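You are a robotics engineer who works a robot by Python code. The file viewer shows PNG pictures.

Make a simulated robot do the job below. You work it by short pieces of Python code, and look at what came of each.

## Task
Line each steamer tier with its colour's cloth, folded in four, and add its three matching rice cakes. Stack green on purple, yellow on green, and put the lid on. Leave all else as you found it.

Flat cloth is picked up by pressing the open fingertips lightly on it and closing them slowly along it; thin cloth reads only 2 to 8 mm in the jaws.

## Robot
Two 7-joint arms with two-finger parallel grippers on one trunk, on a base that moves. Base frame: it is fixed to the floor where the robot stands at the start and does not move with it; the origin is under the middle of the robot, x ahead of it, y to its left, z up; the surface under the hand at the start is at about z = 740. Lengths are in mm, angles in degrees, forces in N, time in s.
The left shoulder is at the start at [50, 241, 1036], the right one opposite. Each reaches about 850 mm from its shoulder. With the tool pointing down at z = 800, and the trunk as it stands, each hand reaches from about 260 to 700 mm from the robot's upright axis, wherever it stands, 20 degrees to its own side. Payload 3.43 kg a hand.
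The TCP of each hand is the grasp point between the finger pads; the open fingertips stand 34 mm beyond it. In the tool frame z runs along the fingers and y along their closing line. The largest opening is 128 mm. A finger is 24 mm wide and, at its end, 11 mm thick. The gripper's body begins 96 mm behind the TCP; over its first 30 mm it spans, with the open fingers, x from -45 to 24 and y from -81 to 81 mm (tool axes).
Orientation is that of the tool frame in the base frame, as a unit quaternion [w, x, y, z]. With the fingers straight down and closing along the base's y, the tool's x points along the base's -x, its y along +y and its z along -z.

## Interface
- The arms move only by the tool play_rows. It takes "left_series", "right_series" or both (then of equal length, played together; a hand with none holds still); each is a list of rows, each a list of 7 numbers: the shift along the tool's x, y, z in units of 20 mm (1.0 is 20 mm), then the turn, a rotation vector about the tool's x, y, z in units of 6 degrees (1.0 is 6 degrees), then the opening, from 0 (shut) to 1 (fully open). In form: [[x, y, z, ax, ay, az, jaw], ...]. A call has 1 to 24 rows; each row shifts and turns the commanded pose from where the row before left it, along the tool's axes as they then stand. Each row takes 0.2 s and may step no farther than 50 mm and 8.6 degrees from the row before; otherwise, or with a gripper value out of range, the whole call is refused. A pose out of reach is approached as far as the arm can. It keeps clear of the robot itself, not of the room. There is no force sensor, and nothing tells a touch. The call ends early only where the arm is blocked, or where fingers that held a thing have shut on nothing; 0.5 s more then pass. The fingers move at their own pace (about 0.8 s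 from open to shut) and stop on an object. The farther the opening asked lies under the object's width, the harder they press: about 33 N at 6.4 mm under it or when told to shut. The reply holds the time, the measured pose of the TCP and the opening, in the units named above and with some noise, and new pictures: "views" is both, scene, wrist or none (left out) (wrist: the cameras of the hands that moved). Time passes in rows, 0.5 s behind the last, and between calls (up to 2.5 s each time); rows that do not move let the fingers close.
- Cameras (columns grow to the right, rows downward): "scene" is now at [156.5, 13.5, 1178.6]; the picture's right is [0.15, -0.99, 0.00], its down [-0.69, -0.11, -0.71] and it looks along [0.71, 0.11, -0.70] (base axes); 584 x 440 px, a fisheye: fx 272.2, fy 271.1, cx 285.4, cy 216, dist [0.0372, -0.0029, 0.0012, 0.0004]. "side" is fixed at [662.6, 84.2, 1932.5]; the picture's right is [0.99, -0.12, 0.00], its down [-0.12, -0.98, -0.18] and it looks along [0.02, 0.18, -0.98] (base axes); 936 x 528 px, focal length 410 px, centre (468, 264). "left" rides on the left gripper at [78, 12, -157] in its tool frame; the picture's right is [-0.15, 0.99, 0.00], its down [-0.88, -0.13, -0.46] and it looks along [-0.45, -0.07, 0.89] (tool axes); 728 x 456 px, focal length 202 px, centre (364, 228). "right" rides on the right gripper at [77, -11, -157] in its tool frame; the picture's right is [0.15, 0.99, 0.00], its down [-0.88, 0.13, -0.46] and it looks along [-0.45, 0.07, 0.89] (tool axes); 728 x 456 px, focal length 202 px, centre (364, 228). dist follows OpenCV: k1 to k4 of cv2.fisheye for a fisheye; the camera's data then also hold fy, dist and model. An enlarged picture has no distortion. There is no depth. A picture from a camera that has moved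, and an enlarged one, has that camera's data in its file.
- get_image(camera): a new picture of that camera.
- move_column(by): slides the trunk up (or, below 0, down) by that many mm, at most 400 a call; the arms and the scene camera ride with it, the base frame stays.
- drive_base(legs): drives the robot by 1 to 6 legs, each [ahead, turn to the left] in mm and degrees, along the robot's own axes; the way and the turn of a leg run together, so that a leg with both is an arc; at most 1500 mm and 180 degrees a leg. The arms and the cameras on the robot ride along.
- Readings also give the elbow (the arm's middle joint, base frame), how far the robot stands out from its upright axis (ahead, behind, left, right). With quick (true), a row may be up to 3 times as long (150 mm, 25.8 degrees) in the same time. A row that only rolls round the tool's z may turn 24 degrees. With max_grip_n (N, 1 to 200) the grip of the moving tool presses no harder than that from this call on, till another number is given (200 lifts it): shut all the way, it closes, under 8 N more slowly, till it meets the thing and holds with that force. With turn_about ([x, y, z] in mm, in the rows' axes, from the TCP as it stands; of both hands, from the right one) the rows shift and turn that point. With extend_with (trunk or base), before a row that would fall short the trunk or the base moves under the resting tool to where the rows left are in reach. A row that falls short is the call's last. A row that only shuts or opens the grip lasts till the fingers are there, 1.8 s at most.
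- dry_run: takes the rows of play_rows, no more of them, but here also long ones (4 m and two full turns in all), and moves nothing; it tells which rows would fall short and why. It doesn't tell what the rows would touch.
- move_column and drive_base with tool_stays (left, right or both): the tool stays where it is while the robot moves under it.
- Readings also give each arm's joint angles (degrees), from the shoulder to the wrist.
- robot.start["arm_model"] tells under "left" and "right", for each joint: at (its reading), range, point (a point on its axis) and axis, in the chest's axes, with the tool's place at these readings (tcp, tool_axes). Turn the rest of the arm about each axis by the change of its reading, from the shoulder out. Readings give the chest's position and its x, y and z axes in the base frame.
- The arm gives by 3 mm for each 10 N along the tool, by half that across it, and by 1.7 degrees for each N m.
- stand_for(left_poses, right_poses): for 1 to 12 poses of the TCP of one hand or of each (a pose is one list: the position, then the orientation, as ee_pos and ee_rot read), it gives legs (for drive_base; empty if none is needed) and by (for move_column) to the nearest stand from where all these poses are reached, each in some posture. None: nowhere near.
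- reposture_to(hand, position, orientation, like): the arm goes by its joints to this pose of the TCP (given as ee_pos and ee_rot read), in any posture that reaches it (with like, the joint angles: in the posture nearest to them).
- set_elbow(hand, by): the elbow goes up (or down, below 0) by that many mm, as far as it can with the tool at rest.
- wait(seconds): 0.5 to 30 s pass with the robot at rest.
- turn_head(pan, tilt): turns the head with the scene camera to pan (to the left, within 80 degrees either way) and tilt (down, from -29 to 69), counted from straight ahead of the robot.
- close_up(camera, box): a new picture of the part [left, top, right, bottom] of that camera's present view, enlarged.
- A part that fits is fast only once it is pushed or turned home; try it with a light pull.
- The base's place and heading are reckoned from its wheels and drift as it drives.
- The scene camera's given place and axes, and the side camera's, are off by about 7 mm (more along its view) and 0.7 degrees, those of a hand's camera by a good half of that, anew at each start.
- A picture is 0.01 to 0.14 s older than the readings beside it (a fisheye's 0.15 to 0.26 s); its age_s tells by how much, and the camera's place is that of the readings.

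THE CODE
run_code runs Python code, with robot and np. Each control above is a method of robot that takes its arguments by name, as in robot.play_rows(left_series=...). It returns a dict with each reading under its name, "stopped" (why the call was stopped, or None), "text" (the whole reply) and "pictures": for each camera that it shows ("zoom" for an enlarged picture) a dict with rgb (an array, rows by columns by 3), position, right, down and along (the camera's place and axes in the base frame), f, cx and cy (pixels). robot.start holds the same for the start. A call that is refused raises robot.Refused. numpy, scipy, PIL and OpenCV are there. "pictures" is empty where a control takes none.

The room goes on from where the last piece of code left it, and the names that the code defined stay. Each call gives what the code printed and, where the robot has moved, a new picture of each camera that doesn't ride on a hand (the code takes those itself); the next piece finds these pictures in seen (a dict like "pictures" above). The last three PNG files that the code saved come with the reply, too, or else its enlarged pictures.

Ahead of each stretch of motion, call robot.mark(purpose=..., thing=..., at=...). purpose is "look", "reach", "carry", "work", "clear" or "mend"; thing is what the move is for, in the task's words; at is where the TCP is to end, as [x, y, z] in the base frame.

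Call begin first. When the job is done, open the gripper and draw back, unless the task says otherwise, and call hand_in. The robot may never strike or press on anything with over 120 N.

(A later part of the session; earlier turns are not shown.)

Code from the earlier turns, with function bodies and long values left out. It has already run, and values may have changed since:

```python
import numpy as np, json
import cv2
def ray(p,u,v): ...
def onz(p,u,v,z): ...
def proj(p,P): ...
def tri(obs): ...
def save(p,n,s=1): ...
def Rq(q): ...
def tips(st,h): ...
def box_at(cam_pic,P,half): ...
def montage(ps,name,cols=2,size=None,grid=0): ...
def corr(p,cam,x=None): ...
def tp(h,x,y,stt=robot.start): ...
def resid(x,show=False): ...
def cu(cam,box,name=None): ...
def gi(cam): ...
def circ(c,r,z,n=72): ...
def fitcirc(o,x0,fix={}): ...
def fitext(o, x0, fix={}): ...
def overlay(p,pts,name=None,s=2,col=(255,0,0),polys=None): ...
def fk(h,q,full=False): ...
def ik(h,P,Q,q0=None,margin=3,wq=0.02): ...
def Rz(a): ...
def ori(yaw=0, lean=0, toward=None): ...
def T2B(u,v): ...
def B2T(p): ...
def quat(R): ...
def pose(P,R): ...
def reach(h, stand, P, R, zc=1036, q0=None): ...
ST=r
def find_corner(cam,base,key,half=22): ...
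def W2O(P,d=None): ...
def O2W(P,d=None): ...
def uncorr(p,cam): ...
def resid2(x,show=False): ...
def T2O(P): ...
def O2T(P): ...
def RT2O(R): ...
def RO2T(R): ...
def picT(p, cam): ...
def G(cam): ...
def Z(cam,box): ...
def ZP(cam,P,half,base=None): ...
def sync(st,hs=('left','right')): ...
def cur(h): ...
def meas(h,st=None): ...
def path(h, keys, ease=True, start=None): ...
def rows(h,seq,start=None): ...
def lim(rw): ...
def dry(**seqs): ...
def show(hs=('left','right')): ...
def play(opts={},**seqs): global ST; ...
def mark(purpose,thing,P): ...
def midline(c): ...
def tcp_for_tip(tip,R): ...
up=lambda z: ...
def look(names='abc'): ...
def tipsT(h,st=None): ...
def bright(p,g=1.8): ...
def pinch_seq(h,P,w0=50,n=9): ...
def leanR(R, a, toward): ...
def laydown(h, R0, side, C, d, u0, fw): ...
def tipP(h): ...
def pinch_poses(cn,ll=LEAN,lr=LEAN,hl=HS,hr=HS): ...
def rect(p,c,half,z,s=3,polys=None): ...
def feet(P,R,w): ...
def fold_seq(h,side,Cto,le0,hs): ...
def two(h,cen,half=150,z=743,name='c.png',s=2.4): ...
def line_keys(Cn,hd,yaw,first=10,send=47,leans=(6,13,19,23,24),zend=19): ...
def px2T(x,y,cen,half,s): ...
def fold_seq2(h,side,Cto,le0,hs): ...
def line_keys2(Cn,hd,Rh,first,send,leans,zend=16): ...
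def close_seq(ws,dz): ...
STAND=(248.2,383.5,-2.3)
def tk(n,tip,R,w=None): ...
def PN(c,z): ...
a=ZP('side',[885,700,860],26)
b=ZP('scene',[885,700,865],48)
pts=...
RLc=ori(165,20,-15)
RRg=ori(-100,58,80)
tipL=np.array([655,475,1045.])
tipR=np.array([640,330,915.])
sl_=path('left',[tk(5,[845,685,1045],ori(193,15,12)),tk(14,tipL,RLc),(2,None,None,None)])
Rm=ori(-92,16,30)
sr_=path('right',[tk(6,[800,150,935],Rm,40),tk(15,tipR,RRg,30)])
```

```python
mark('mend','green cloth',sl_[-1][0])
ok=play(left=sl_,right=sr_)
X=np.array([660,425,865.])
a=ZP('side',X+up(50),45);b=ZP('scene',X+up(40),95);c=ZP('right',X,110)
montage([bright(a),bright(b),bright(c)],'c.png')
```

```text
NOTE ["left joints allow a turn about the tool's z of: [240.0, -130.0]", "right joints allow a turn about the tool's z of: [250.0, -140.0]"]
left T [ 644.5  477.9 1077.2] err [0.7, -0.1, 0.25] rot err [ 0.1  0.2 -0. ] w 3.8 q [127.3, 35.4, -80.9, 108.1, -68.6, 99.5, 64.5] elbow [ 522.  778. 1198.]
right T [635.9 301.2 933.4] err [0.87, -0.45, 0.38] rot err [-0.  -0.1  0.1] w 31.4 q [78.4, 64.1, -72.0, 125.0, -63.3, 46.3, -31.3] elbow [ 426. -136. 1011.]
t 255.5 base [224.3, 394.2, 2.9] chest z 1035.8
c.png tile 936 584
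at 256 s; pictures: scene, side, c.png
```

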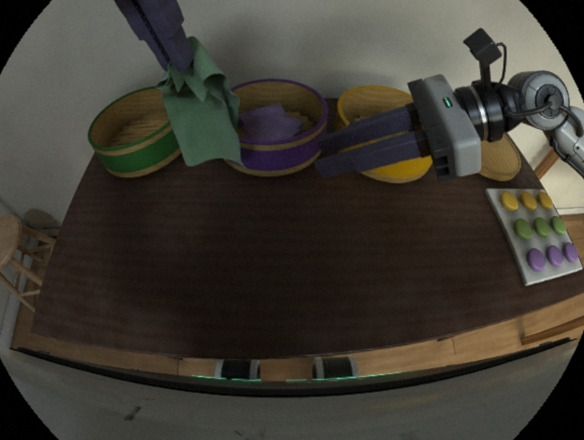

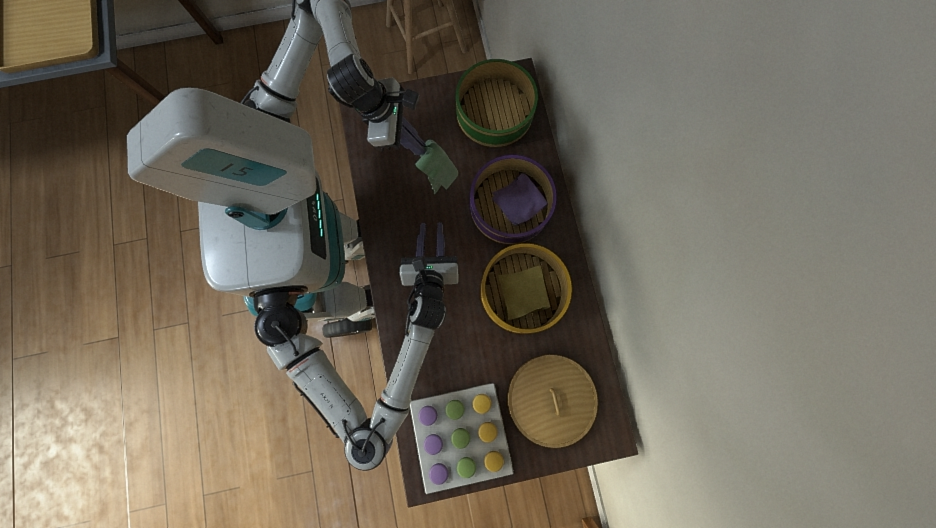

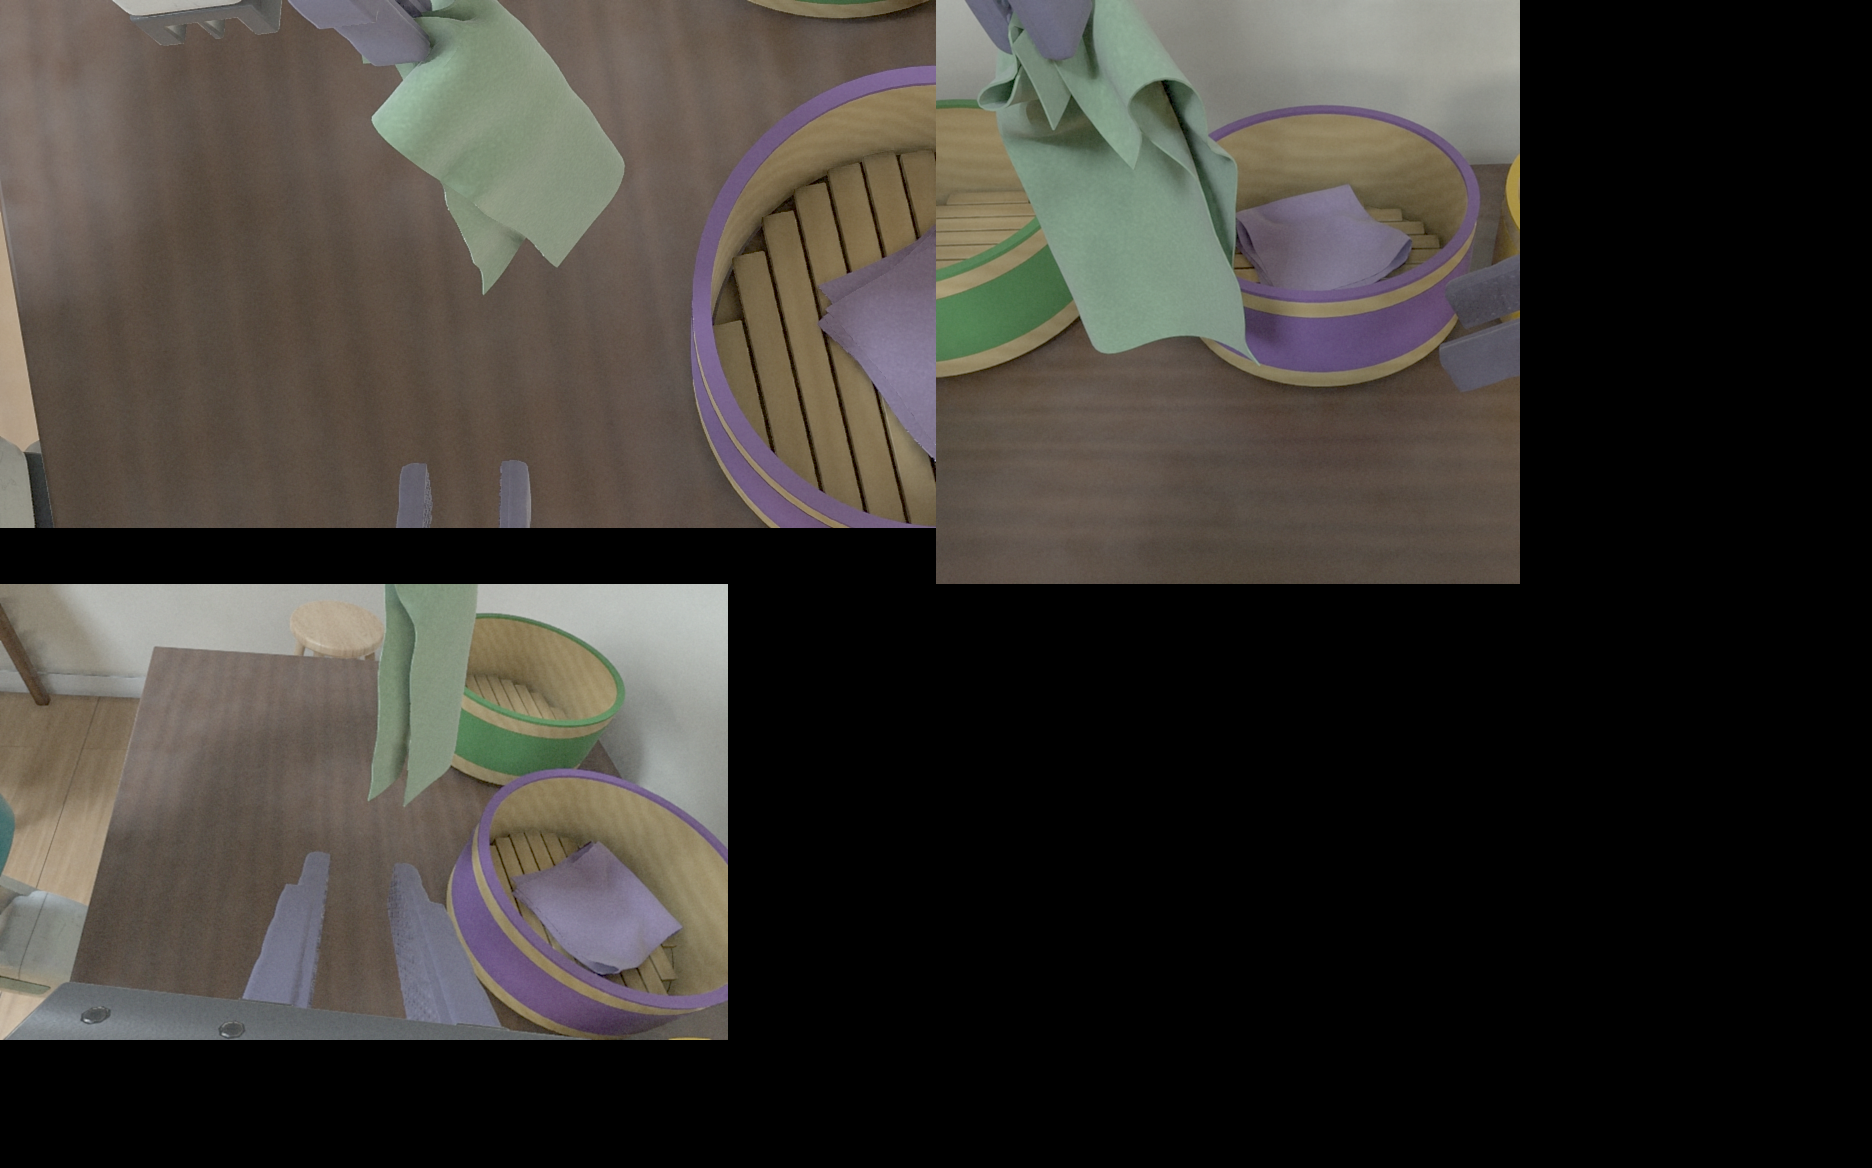

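```python
X=np.array([665,432,870.])
a=ZP('side',X,22);b=ZP('scene',X,50);c=ZP('right',X,45)
montage([bright(a),bright(b),bright(c)],'c.png')
```

```text
c.png tile 936 584
at 256 s; pictures: c.png
```

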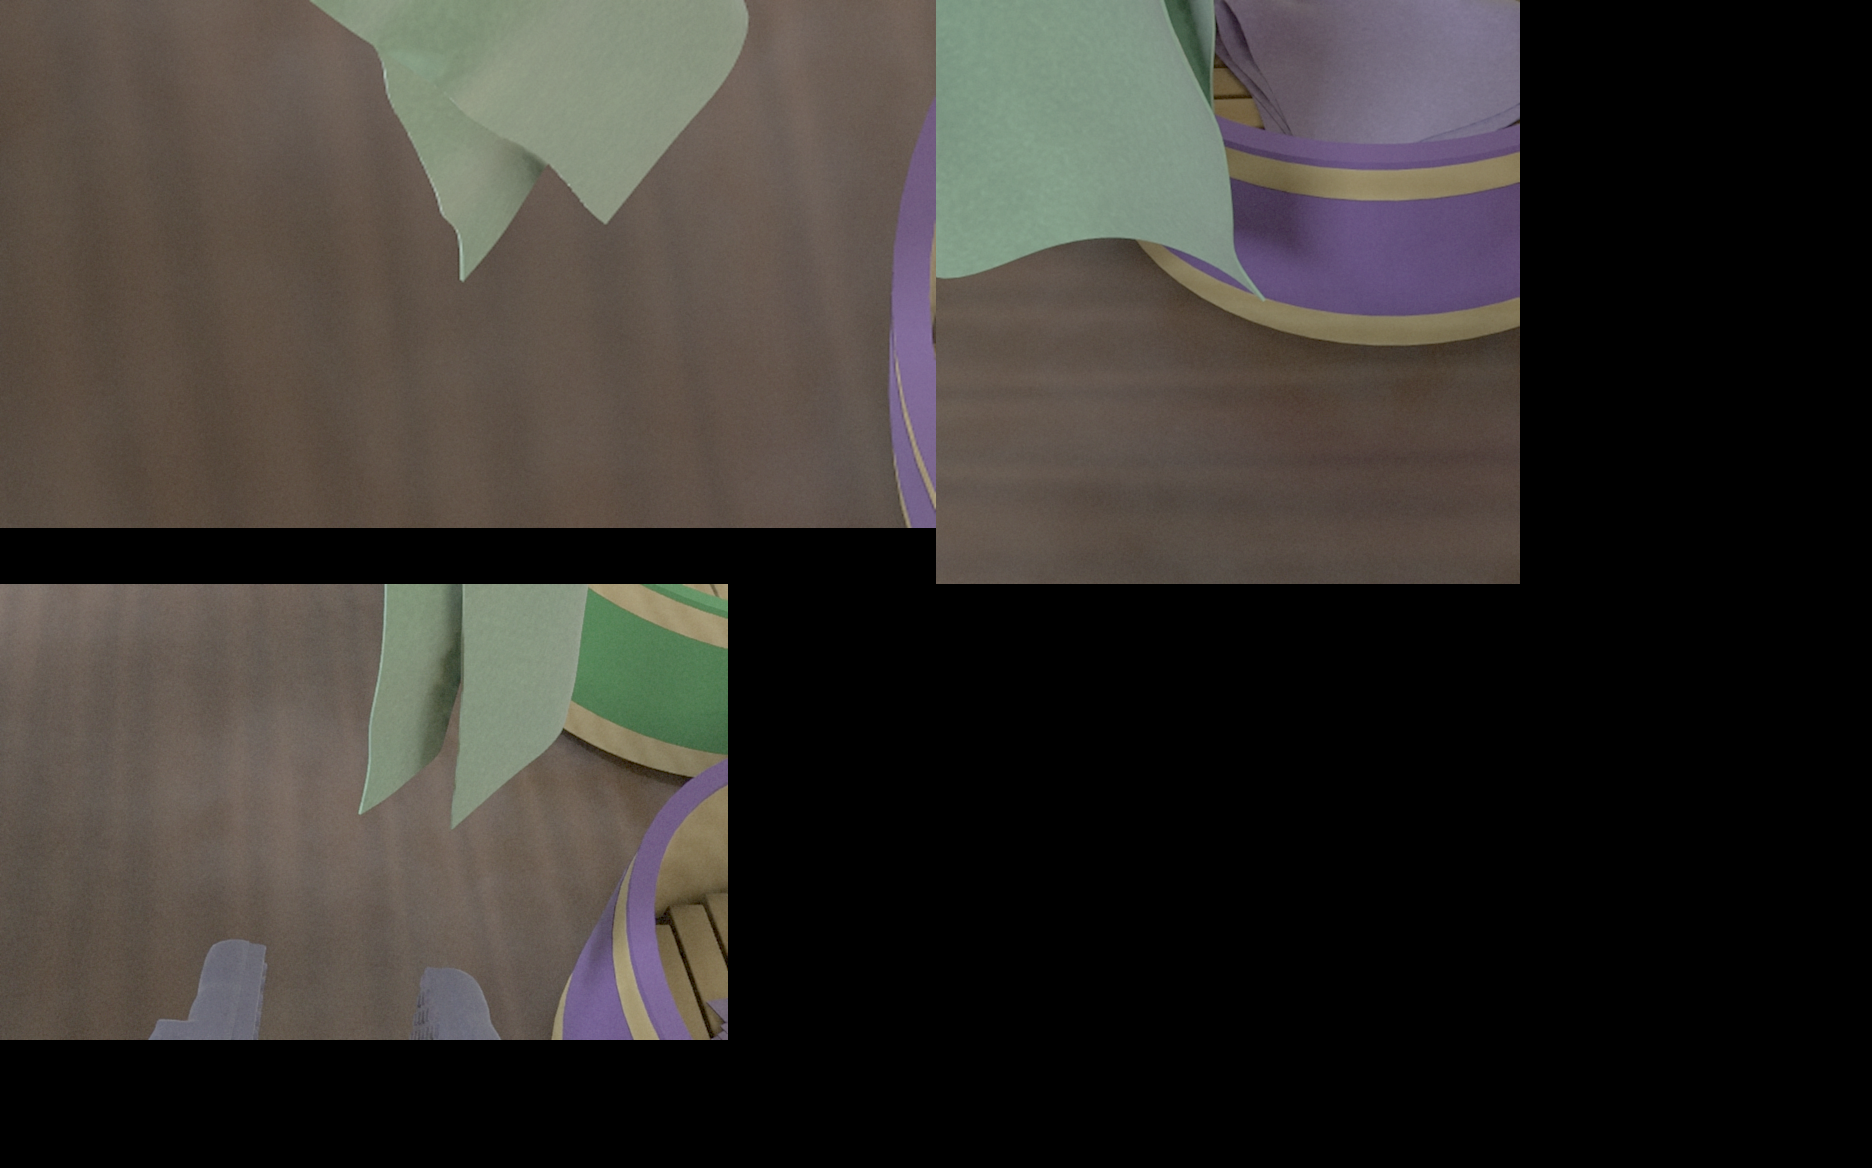

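```python
C3,e3=tri([(a,462,281),(b,329,300),(c,360,230)]);C4,e4=tri([(a,606,223),(c,452,245)])
print(C3,e3,C4,e4)
def curve(p1,pl1,p2,pl2):
    pl2=np.array(pl2,float);t=np.linspace(0,len(pl2)-1,150);q=np.stack([np.interp(t,np.arange(len(pl2)),pl2[:,i]) for i in(0,1)],1);out=[]
    for u,v in pl1:
        r=[tri([(p1,u,v),(p2,*x)]) for x in q];k=int(np.argmin([x[1][0] for x in r]));out.append([*r[k][0],r[k][1][0]])
    return np.array(out)
print(curve(b,[(300,252),(296,200),(290,150),(275,100),(250,50)],c,[(360,230),(366,195),(371,140),(378,100),(383,50),(385,0)]))
print(curve(b,[(290,272),(240,250),(180,238),(100,250)],c,[(360,230),(400,203),(440,168),(450,130)]))
print(curve(a,[(500,240),(530,190)],c,[(360,230),(400,203),(440,168),(450,130)]))
print(curve(a,[(575,190),(550,165),(500,135),(450,100)],c,[(452,245),(458,150),(462,80),(463,0)]))
```

```text
[662.5 425.5 875. ] [np.float64(0.40543724532646397), np.float64(0.2947453548960044), np.float64(0.6156351291962475)] [697.4 440.7 854. ] [np.float64(0.6095961865976924), np.float64(0.6095961865976045)]
[[662.2 430.5 892.8   0. ]
 [660.9 428.9 911.1   0.1]
 [659.8 428.  926.9   0. ]
 [658.1 429.  942.2   0. ]
 [660.8 431.3 947.1   5.1]]
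[[674.  436.2 874.2   0.1]
 [685.5 450.4 871.    0.1]
 [695.7 468.1 866.2   0. ]
 [704.7 493.8 853.7   0. ]]
[[673.1 431.8 878.8   0. ]
 [682.  443.  876.1   0. ]]
[[691.9 439.7 879.4   0. ]
 [687.  437.2 903.    0. ]
 [677.2 430.3 942.3   0. ]
 [673.6 437.9 941.1   5.8]]
at 256 s; pictures: none, as the robot has not moved
```

```python
hg=57;RRg=ori(hg-180,60,hg);fg=np.array([np.cos(np.radians(hg)),np.sin(np.radians(hg)),0]);ng=np.array([fg[1],-fg[0],0])
E=np.array([662.3,428.5,0]);tg=E+fg*24+ng*0+up(881)
print(tg,reach('right',STAND,tcp_for_tip(tg,RRg),RRg,q0=ST['right_joint angles']))
sr_=path('right',[tk(7,tg-RRg[:,2]*52,RRg,18),tk(5,tg,RRg,18)])
r=dry(right=sr_)
mark('mend','green cloth',sr_[-1][0])
if 'every row is in reach' in r['text']:
    ok=play(right=sr_)
    a=ZP('side',tg,22);b=ZP('scene',tg,50);c=ZP('right',tg,45)
    montage([bright(a),bright(b),bright(c)],'c.png')
```

```text
[675.4 448.6 881. ] (array([  47.,   27.,  -51.,  132., -136.,   69.,   22.]), np.float64(0.0), 283)
right 12 rows, max step (np.float64(14.6), np.float64(4.6))
every row is in reach
NOTE ["right joints allow a turn about the tool's z of: [180.0, -270.0]"]
right T [659.9 423.1 897.9] err [0.58, -0.87, -0.1] rot err [-0.1 -0.2 -0.1] w 19.4 q [77.5, 38.4, -82.1, 132.0, -136.5, 48.4, 46.4] elbow [529. -46. 984.]
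t 259.3 base [224.3, 394.2, 2.9] chest z 1036.6
c.png tile 936 584
at 259 s; pictures: scene, side, c.png
```

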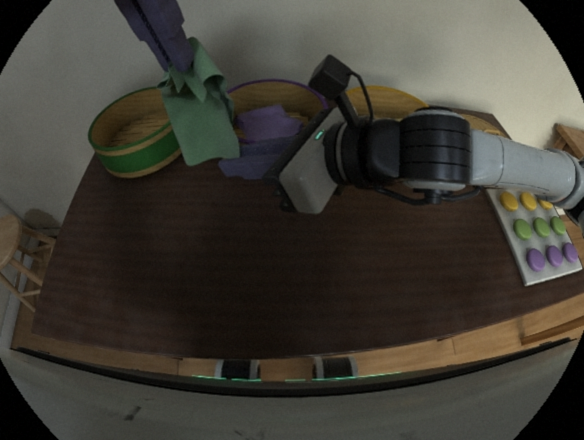

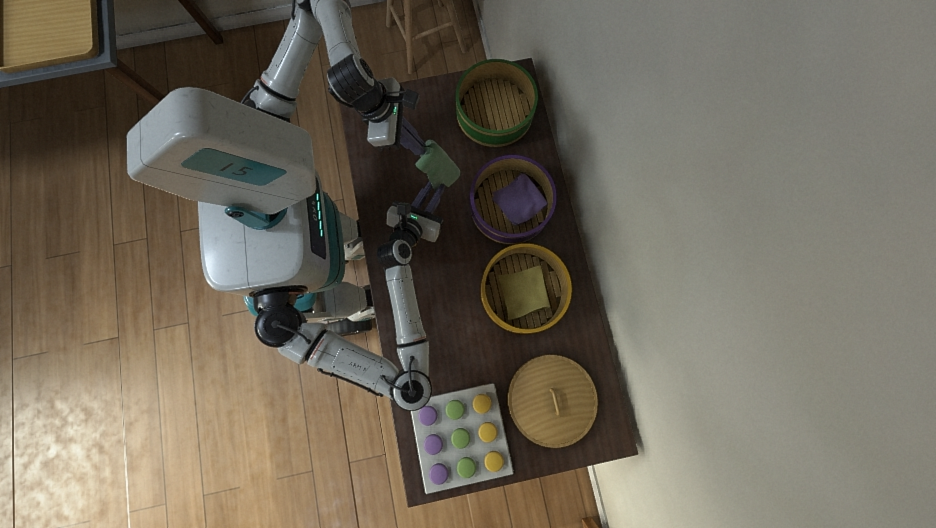

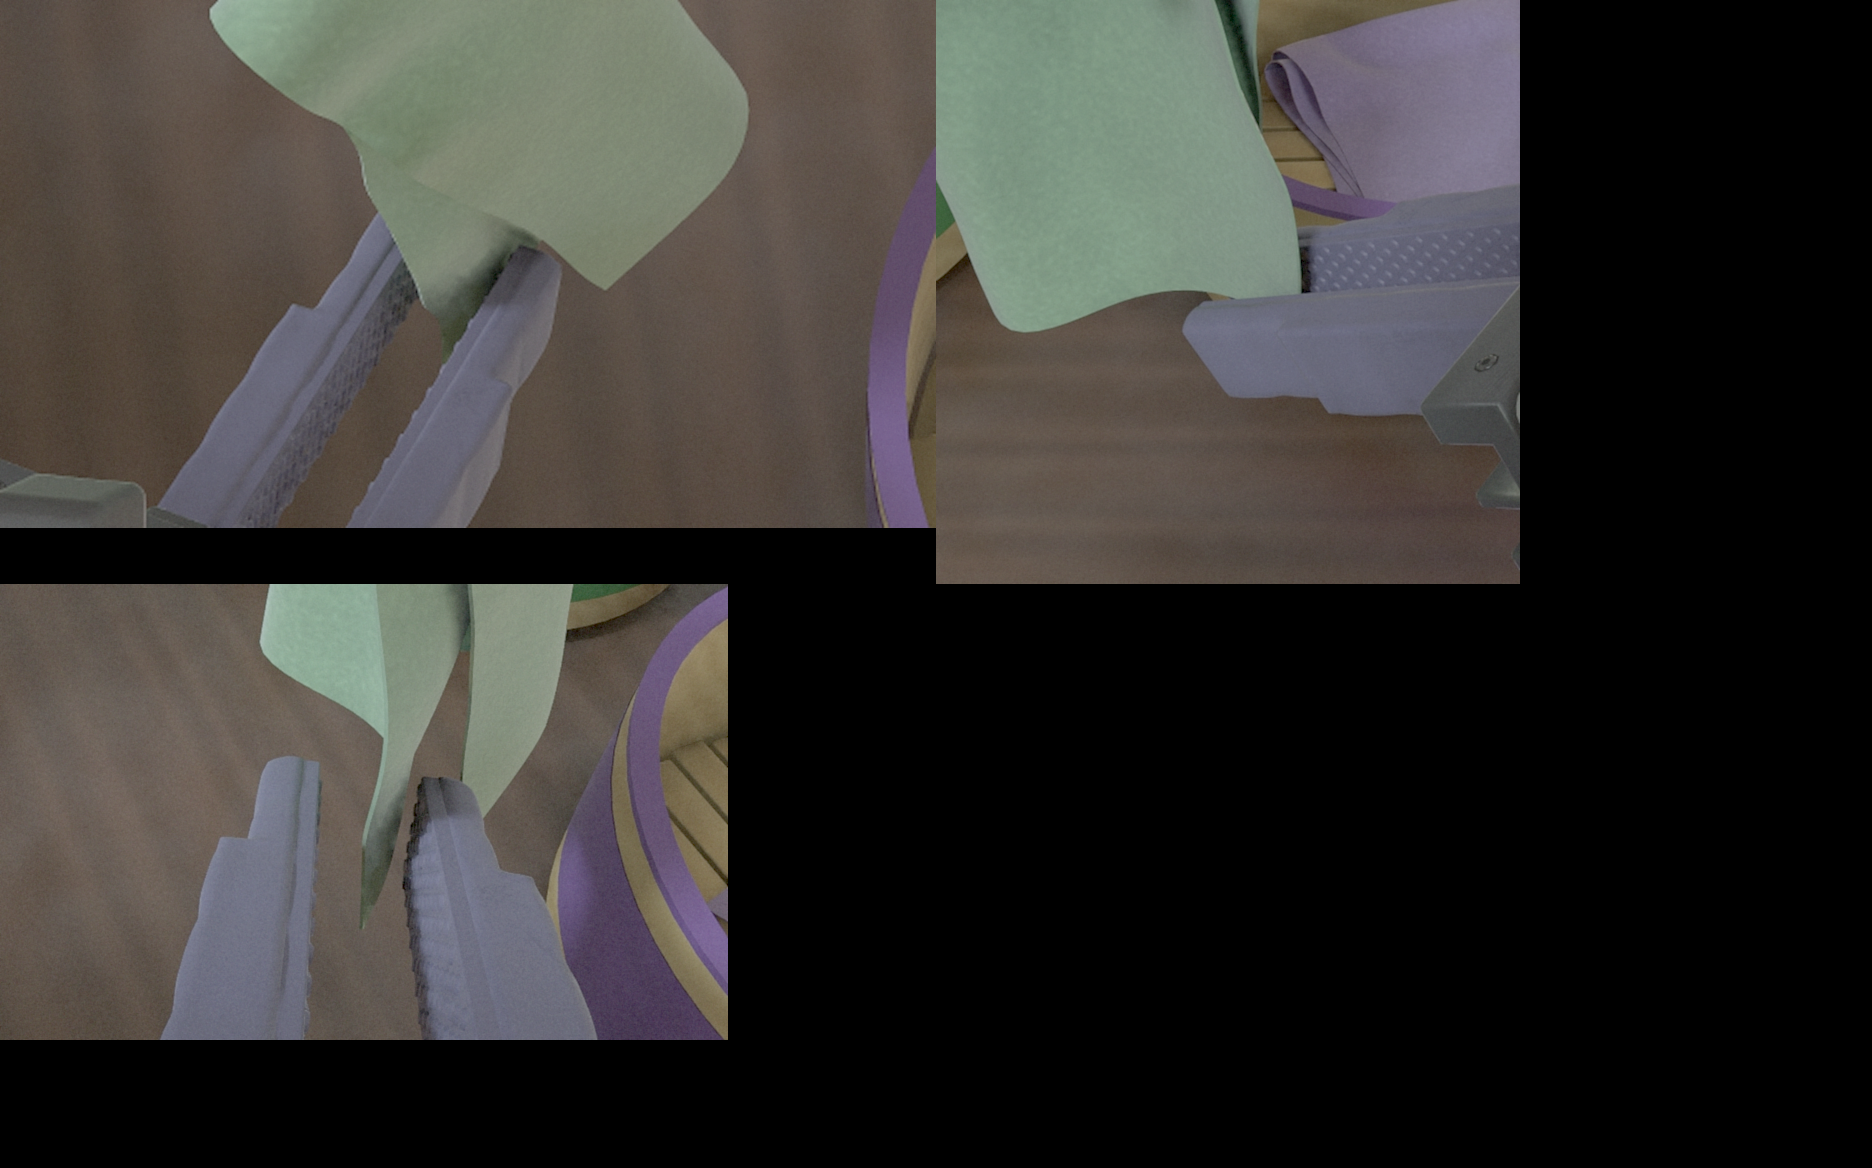

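```python
P0,R0,_=cur('right')
s1=[(P0+fg*2.5+up(1.5),R0,12),(P0+fg*4+up(2.5),R0,6),(P0+fg*4+up(2.5),R0,0),(P0+fg*4+up(2.5),R0,0)]
RRv=ori(-90,25,0);RRm=ori(-105,36,40)
print(reach('right',STAND,tcp_for_tip([625,290,1085],RRv),RRv,q0=ST['right_joint angles']))
s2=path('right',[tk(10,[645,350,975],RRm,0)],start=s1[-1])
r=dry(right=s1+s2)
mark('mend','green cloth',s2[-1][0])
if 'every row is in reach' in r['text']:
    ok=play(opts=dict(max_grip_n=200),right=s1+s2)
    X=np.array([650,410,980.])
    a=ZP('side',X,50);b=ZP('scene',X,110);c=ZP('right',tipP('right'),110)
    montage([bright(a),bright(b),bright(c)],'c.png')
```

```text
(array([131.,  27., -75., 106., -69., 105.,  -8.]), np.float64(0.0), 398)
right 14 rows, max step (np.float64(18.0), np.float64(4.6))
every row is in reach
NOTE ["right joints allow a turn about the tool's z of: [150.0, -190.0]"]
right T [ 629.9  336.5 1003.1] err [0.18, -0.7, 0.59] rot err [-0.1  0.   0. ] w 1.8 q [110.7, 38.4, -75.8, 127.8, -88.3, 77.8, 17.3] elbow [ 516.  -46. 1131.]
t 267.6 base [224.3, 394.2, 2.9] chest z 1035.6
c.png tile 936 584
at 268 s; pictures: scene, side, c.png
```

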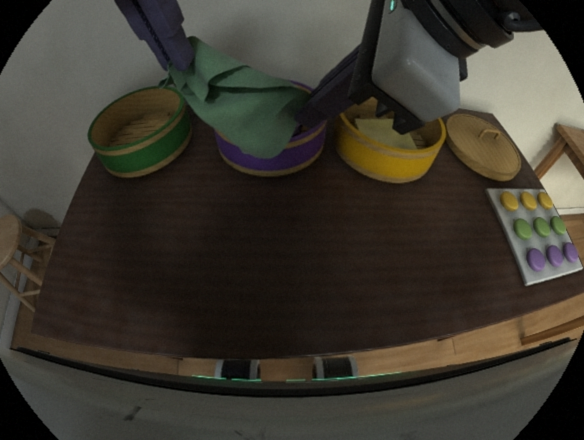

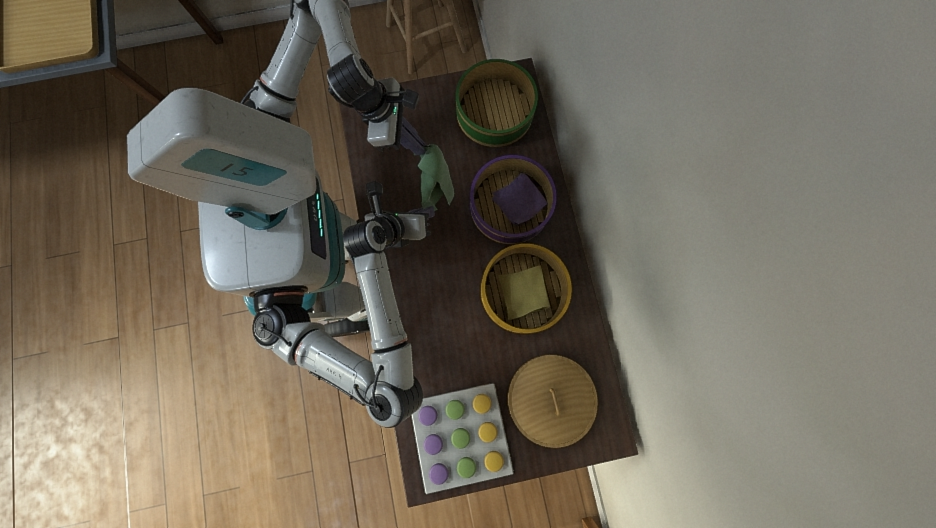

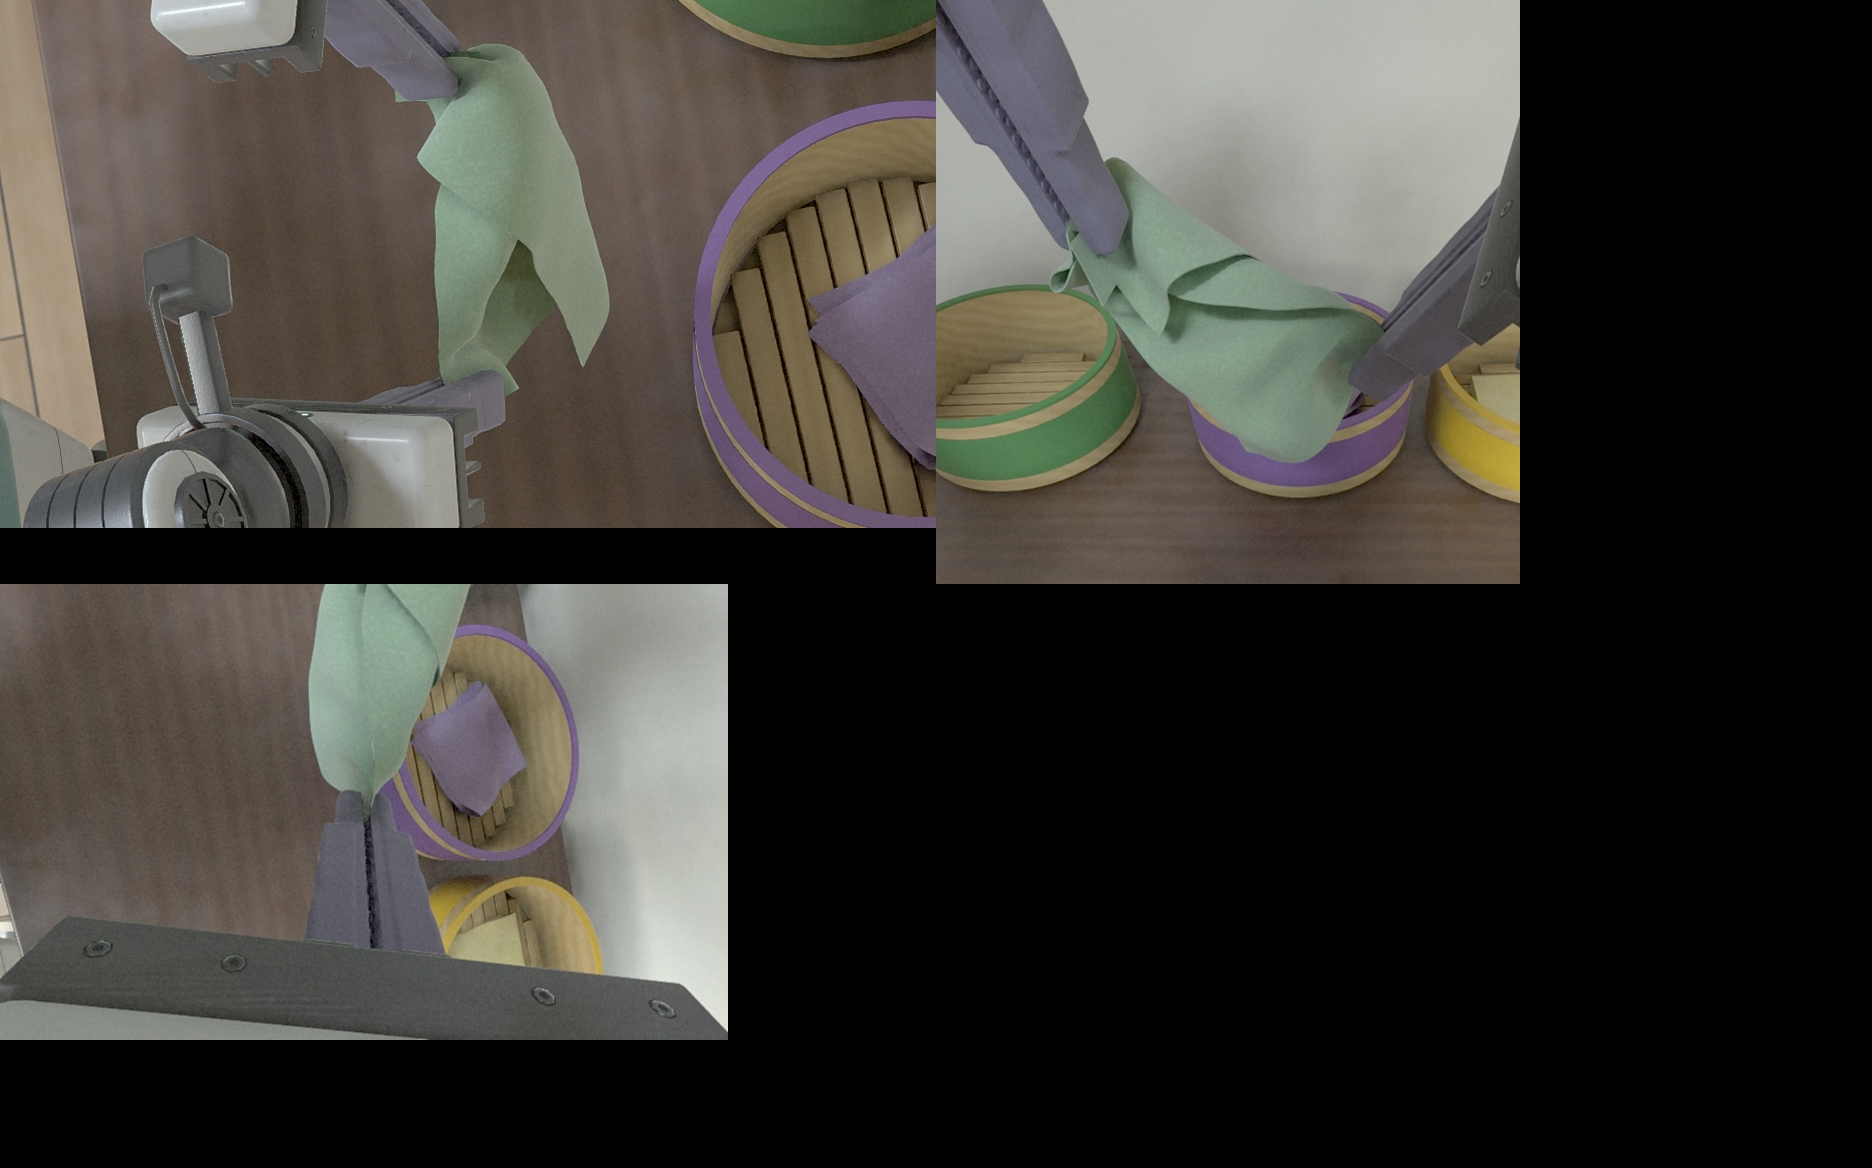

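```python
RRv=ori(-90,27,5)
sr_=path('right',[tk(7,[636,322,1065],ori(-95,29,15),0),tk(6,[630,312,1092],RRv,0),(9,None,None,None)])
RLg=ori(90,55,-90)
PL,RL_,_=cur('left')
sl_=path('left',[(3,None,None,0),(3,None,None,45),tk(5,[650,520,1065],ori(150,22,-35),45),tk(11,[620,545,940],RLg,30)])
r=dry(left=sl_,right=sr_)
mark('mend','green cloth',sr_[-1][0])
if 'every row is in reach' in r['text']:
    ok=play(left=sl_,right=sr_)
```

```text
left 22 rows, max step (np.float64(18.0), np.float64(7.5))
right 22 rows, max step (np.float64(17.1), np.float64(3.6))
every row is in reach
NOTE ["left joints allow a turn about the tool's z of: [110.0, -230.0]", "right joints allow a turn about the tool's z of: [200.0, -30.0]"]
left T [620.6 573.3 959.8] err [0.6, 0.44, 0.3] rot err [-0.1  0.  -0.1] w 31.0 q [85.0, 83.8, -73.2, 117.6, -39.6, 68.2, -58.3] elbow [ 373.  926. 1037.]
right T [ 615.3  310.2 1122.7] err [0.68, -0.48, 0.41] rot err [ 0.1 -0.2 -0.3] w 1.8 q [132.7, 25.3, -76.6, 104.9, -70.1, 101.9, -7.2] elbow [ 491.   17. 1235.]
t 273.2 base [224.3, 394.2, 2.9] chest z 1035.6
at 273 s; pictures: scene, side
```

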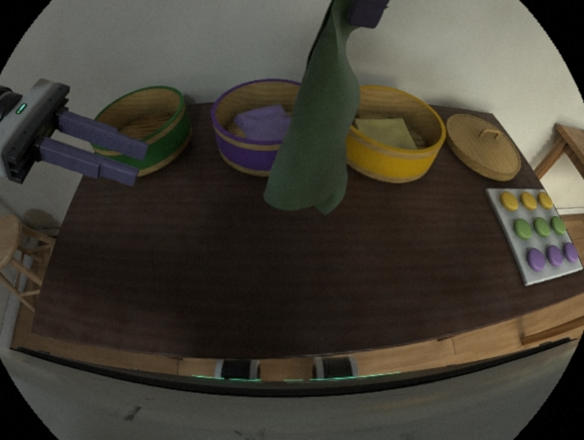

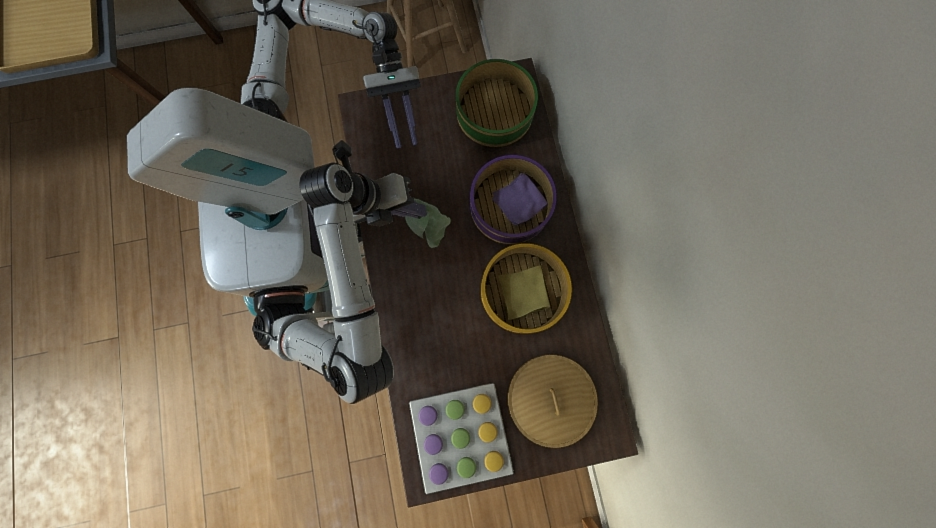

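```python
X=np.array([630,330,910.])
a=ZP('side',X,55);b=ZP('scene',X,130);c=G('left');d=G('right')
montage([bright(a),bright(b),bright(c),bright(d)],'c.png')
```

```text
c.png tile 936 584
at 276 s; pictures: c.png
```

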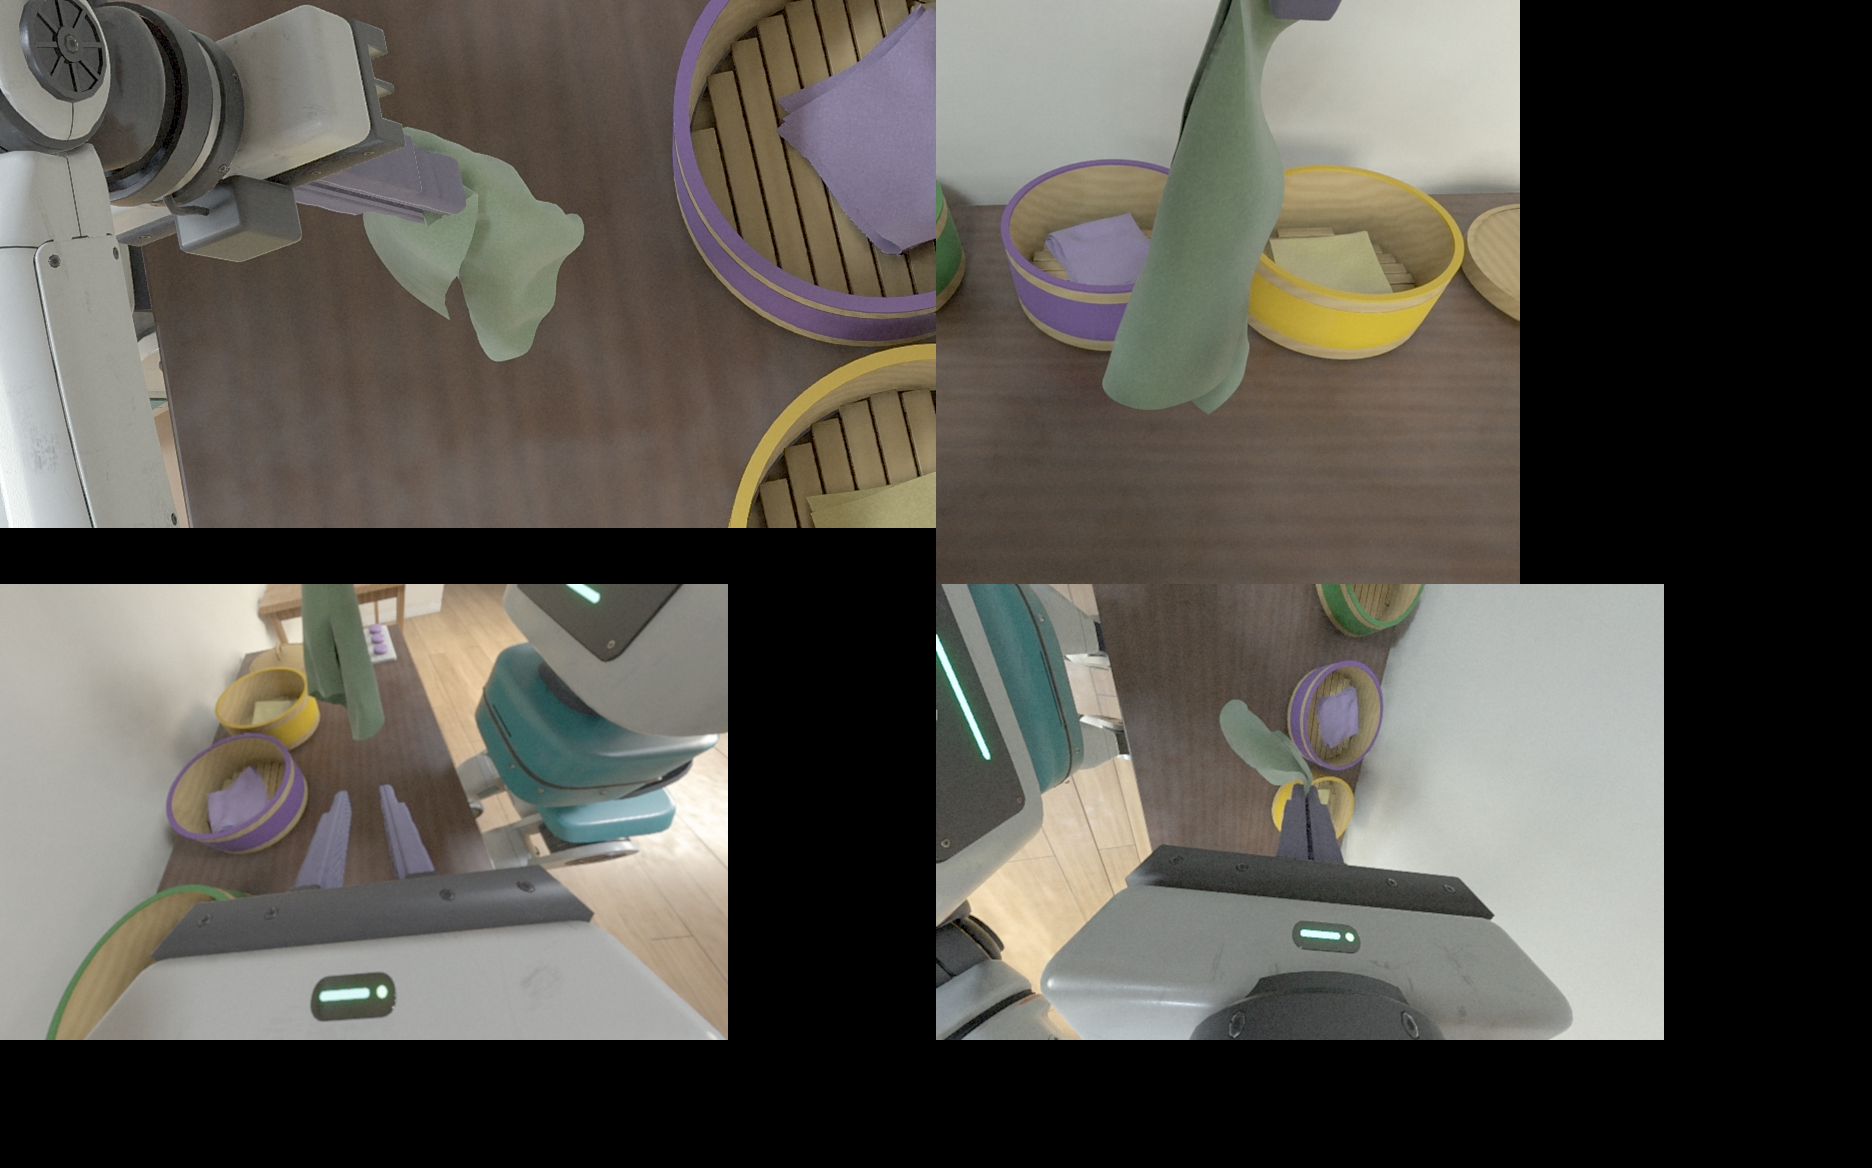

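```python
X=np.array([630,330,850.])
a=ZP('side',X,28);b=ZP('scene',X+up(10),62);c=Z('left',[220,0,476,170])
save(bright(a),'a.png',1.5);save(bright(b),'b.png',1.6);save(bright(c),'c.png',2)
print(a['rgb'].shape,b['rgb'].shape,c['rgb'].shape)
```

```text
(528, 936, 3) (584, 584, 3) (456, 728, 3)
at 276 s; pictures: a.png, b.png, c.png
```

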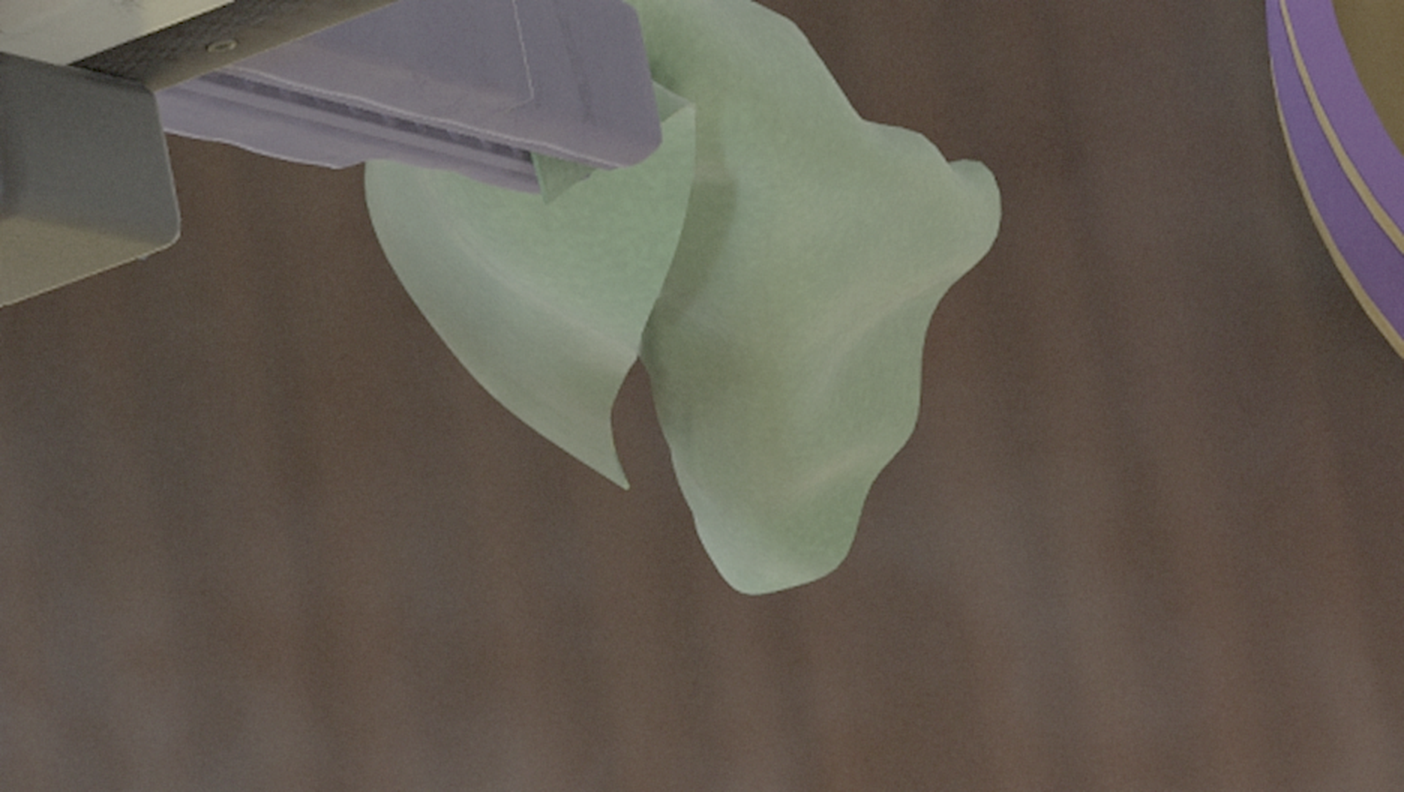

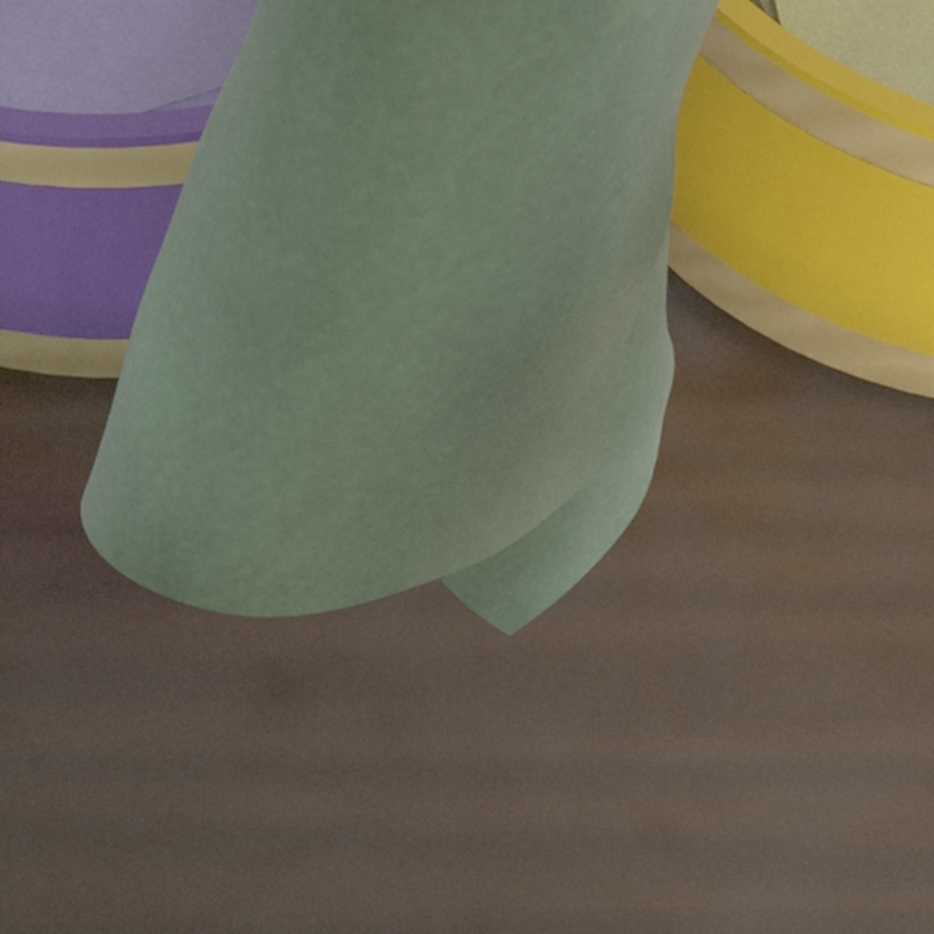

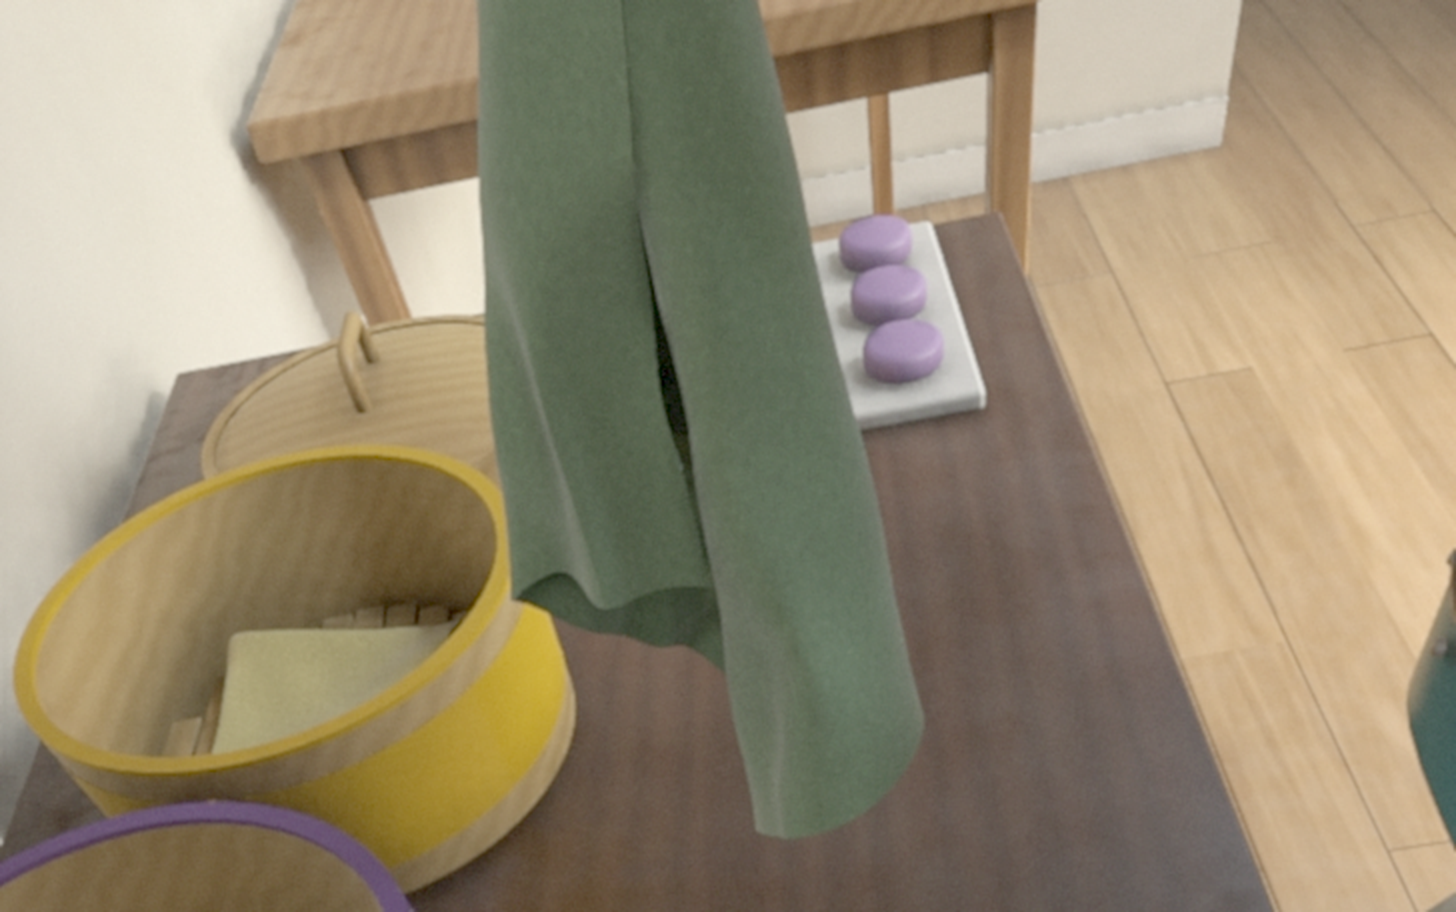

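```python
def raypts(p,u,v,zs): 
    o,d=ray(p,u,v);return np.array([o+d*(z-o[2])/d[2] for z in zs])
zs=np.arange(760,961,20)
A1=raypts(a,628/1.5,489/1.5,zs);B1=raypts(b,510/1.6,633/1.6,np.arange(750,860,10));C1=raypts(c,712/2,585/2,np.arange(820,930,10))
print(A1,B1,C1,sep='\n')
def ov(p,s,name):
    q=dict(p);q['rgb']=bright(p);im=cv2.resize(q['rgb'],None,fx=s,fy=s,interpolation=cv2.INTER_CUBIC)
    for pts,col in((A1,(255,0,0)),(B1,(0,0,255)),(C1,(255,255,0))):
        for (u,v),P in zip(proj(p,pts),pts):
            cv2.circle(im,(int(u*s),int(v*s)),2,col,-1);cv2.putText(im,str(int(P[2])),(int(u*s)+4,int(v*s)),0,.4,col,1)
    save(im,name)
ov(a,1.5,'a.png');ov(b,1.6,'b.png');ov(c,2,'c.png')
```

```text
[[607.9 338.1 760. ]
 [608.9 332.8 780. ]
 [609.9 327.5 800. ]
 [610.9 322.2 820. ]
 [611.9 316.9 840. ]
 [612.9 311.7 860. ]
 [613.9 306.4 880. ]
 [615.  301.1 900. ]
 [616.  295.8 920. ]
 [617.  290.5 940. ]
 [618.  285.2 960. ]]
[[667.3 299.6 750. ]
 [660.6 301.7 760. ]
 [654.  303.8 770. ]
 [647.4 305.8 780. ]
 [640.8 307.9 790. ]
 [634.2 310.  800. ]
 [627.6 312.  810. ]
 [621.  314.1 820. ]
 [614.4 316.2 830. ]
 [607.7 318.3 840. ]
 [601.1 320.3 850. ]]
[[647.  161.1 820. ]
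 [645.7 177.9 830. ]
 [644.4 194.7 840. ]
 [643.1 211.4 850. ]
 [641.8 228.2 860. ]
 [640.5 245.  870. ]
 [639.2 261.8 880. ]
 [637.9 278.5 890. ]
 [636.6 295.3 900. ]
 [635.4 312.1 910. ]
 [634.1 328.8 920. ]]
at 276 s; pictures: a.png, b.png, c.png
```

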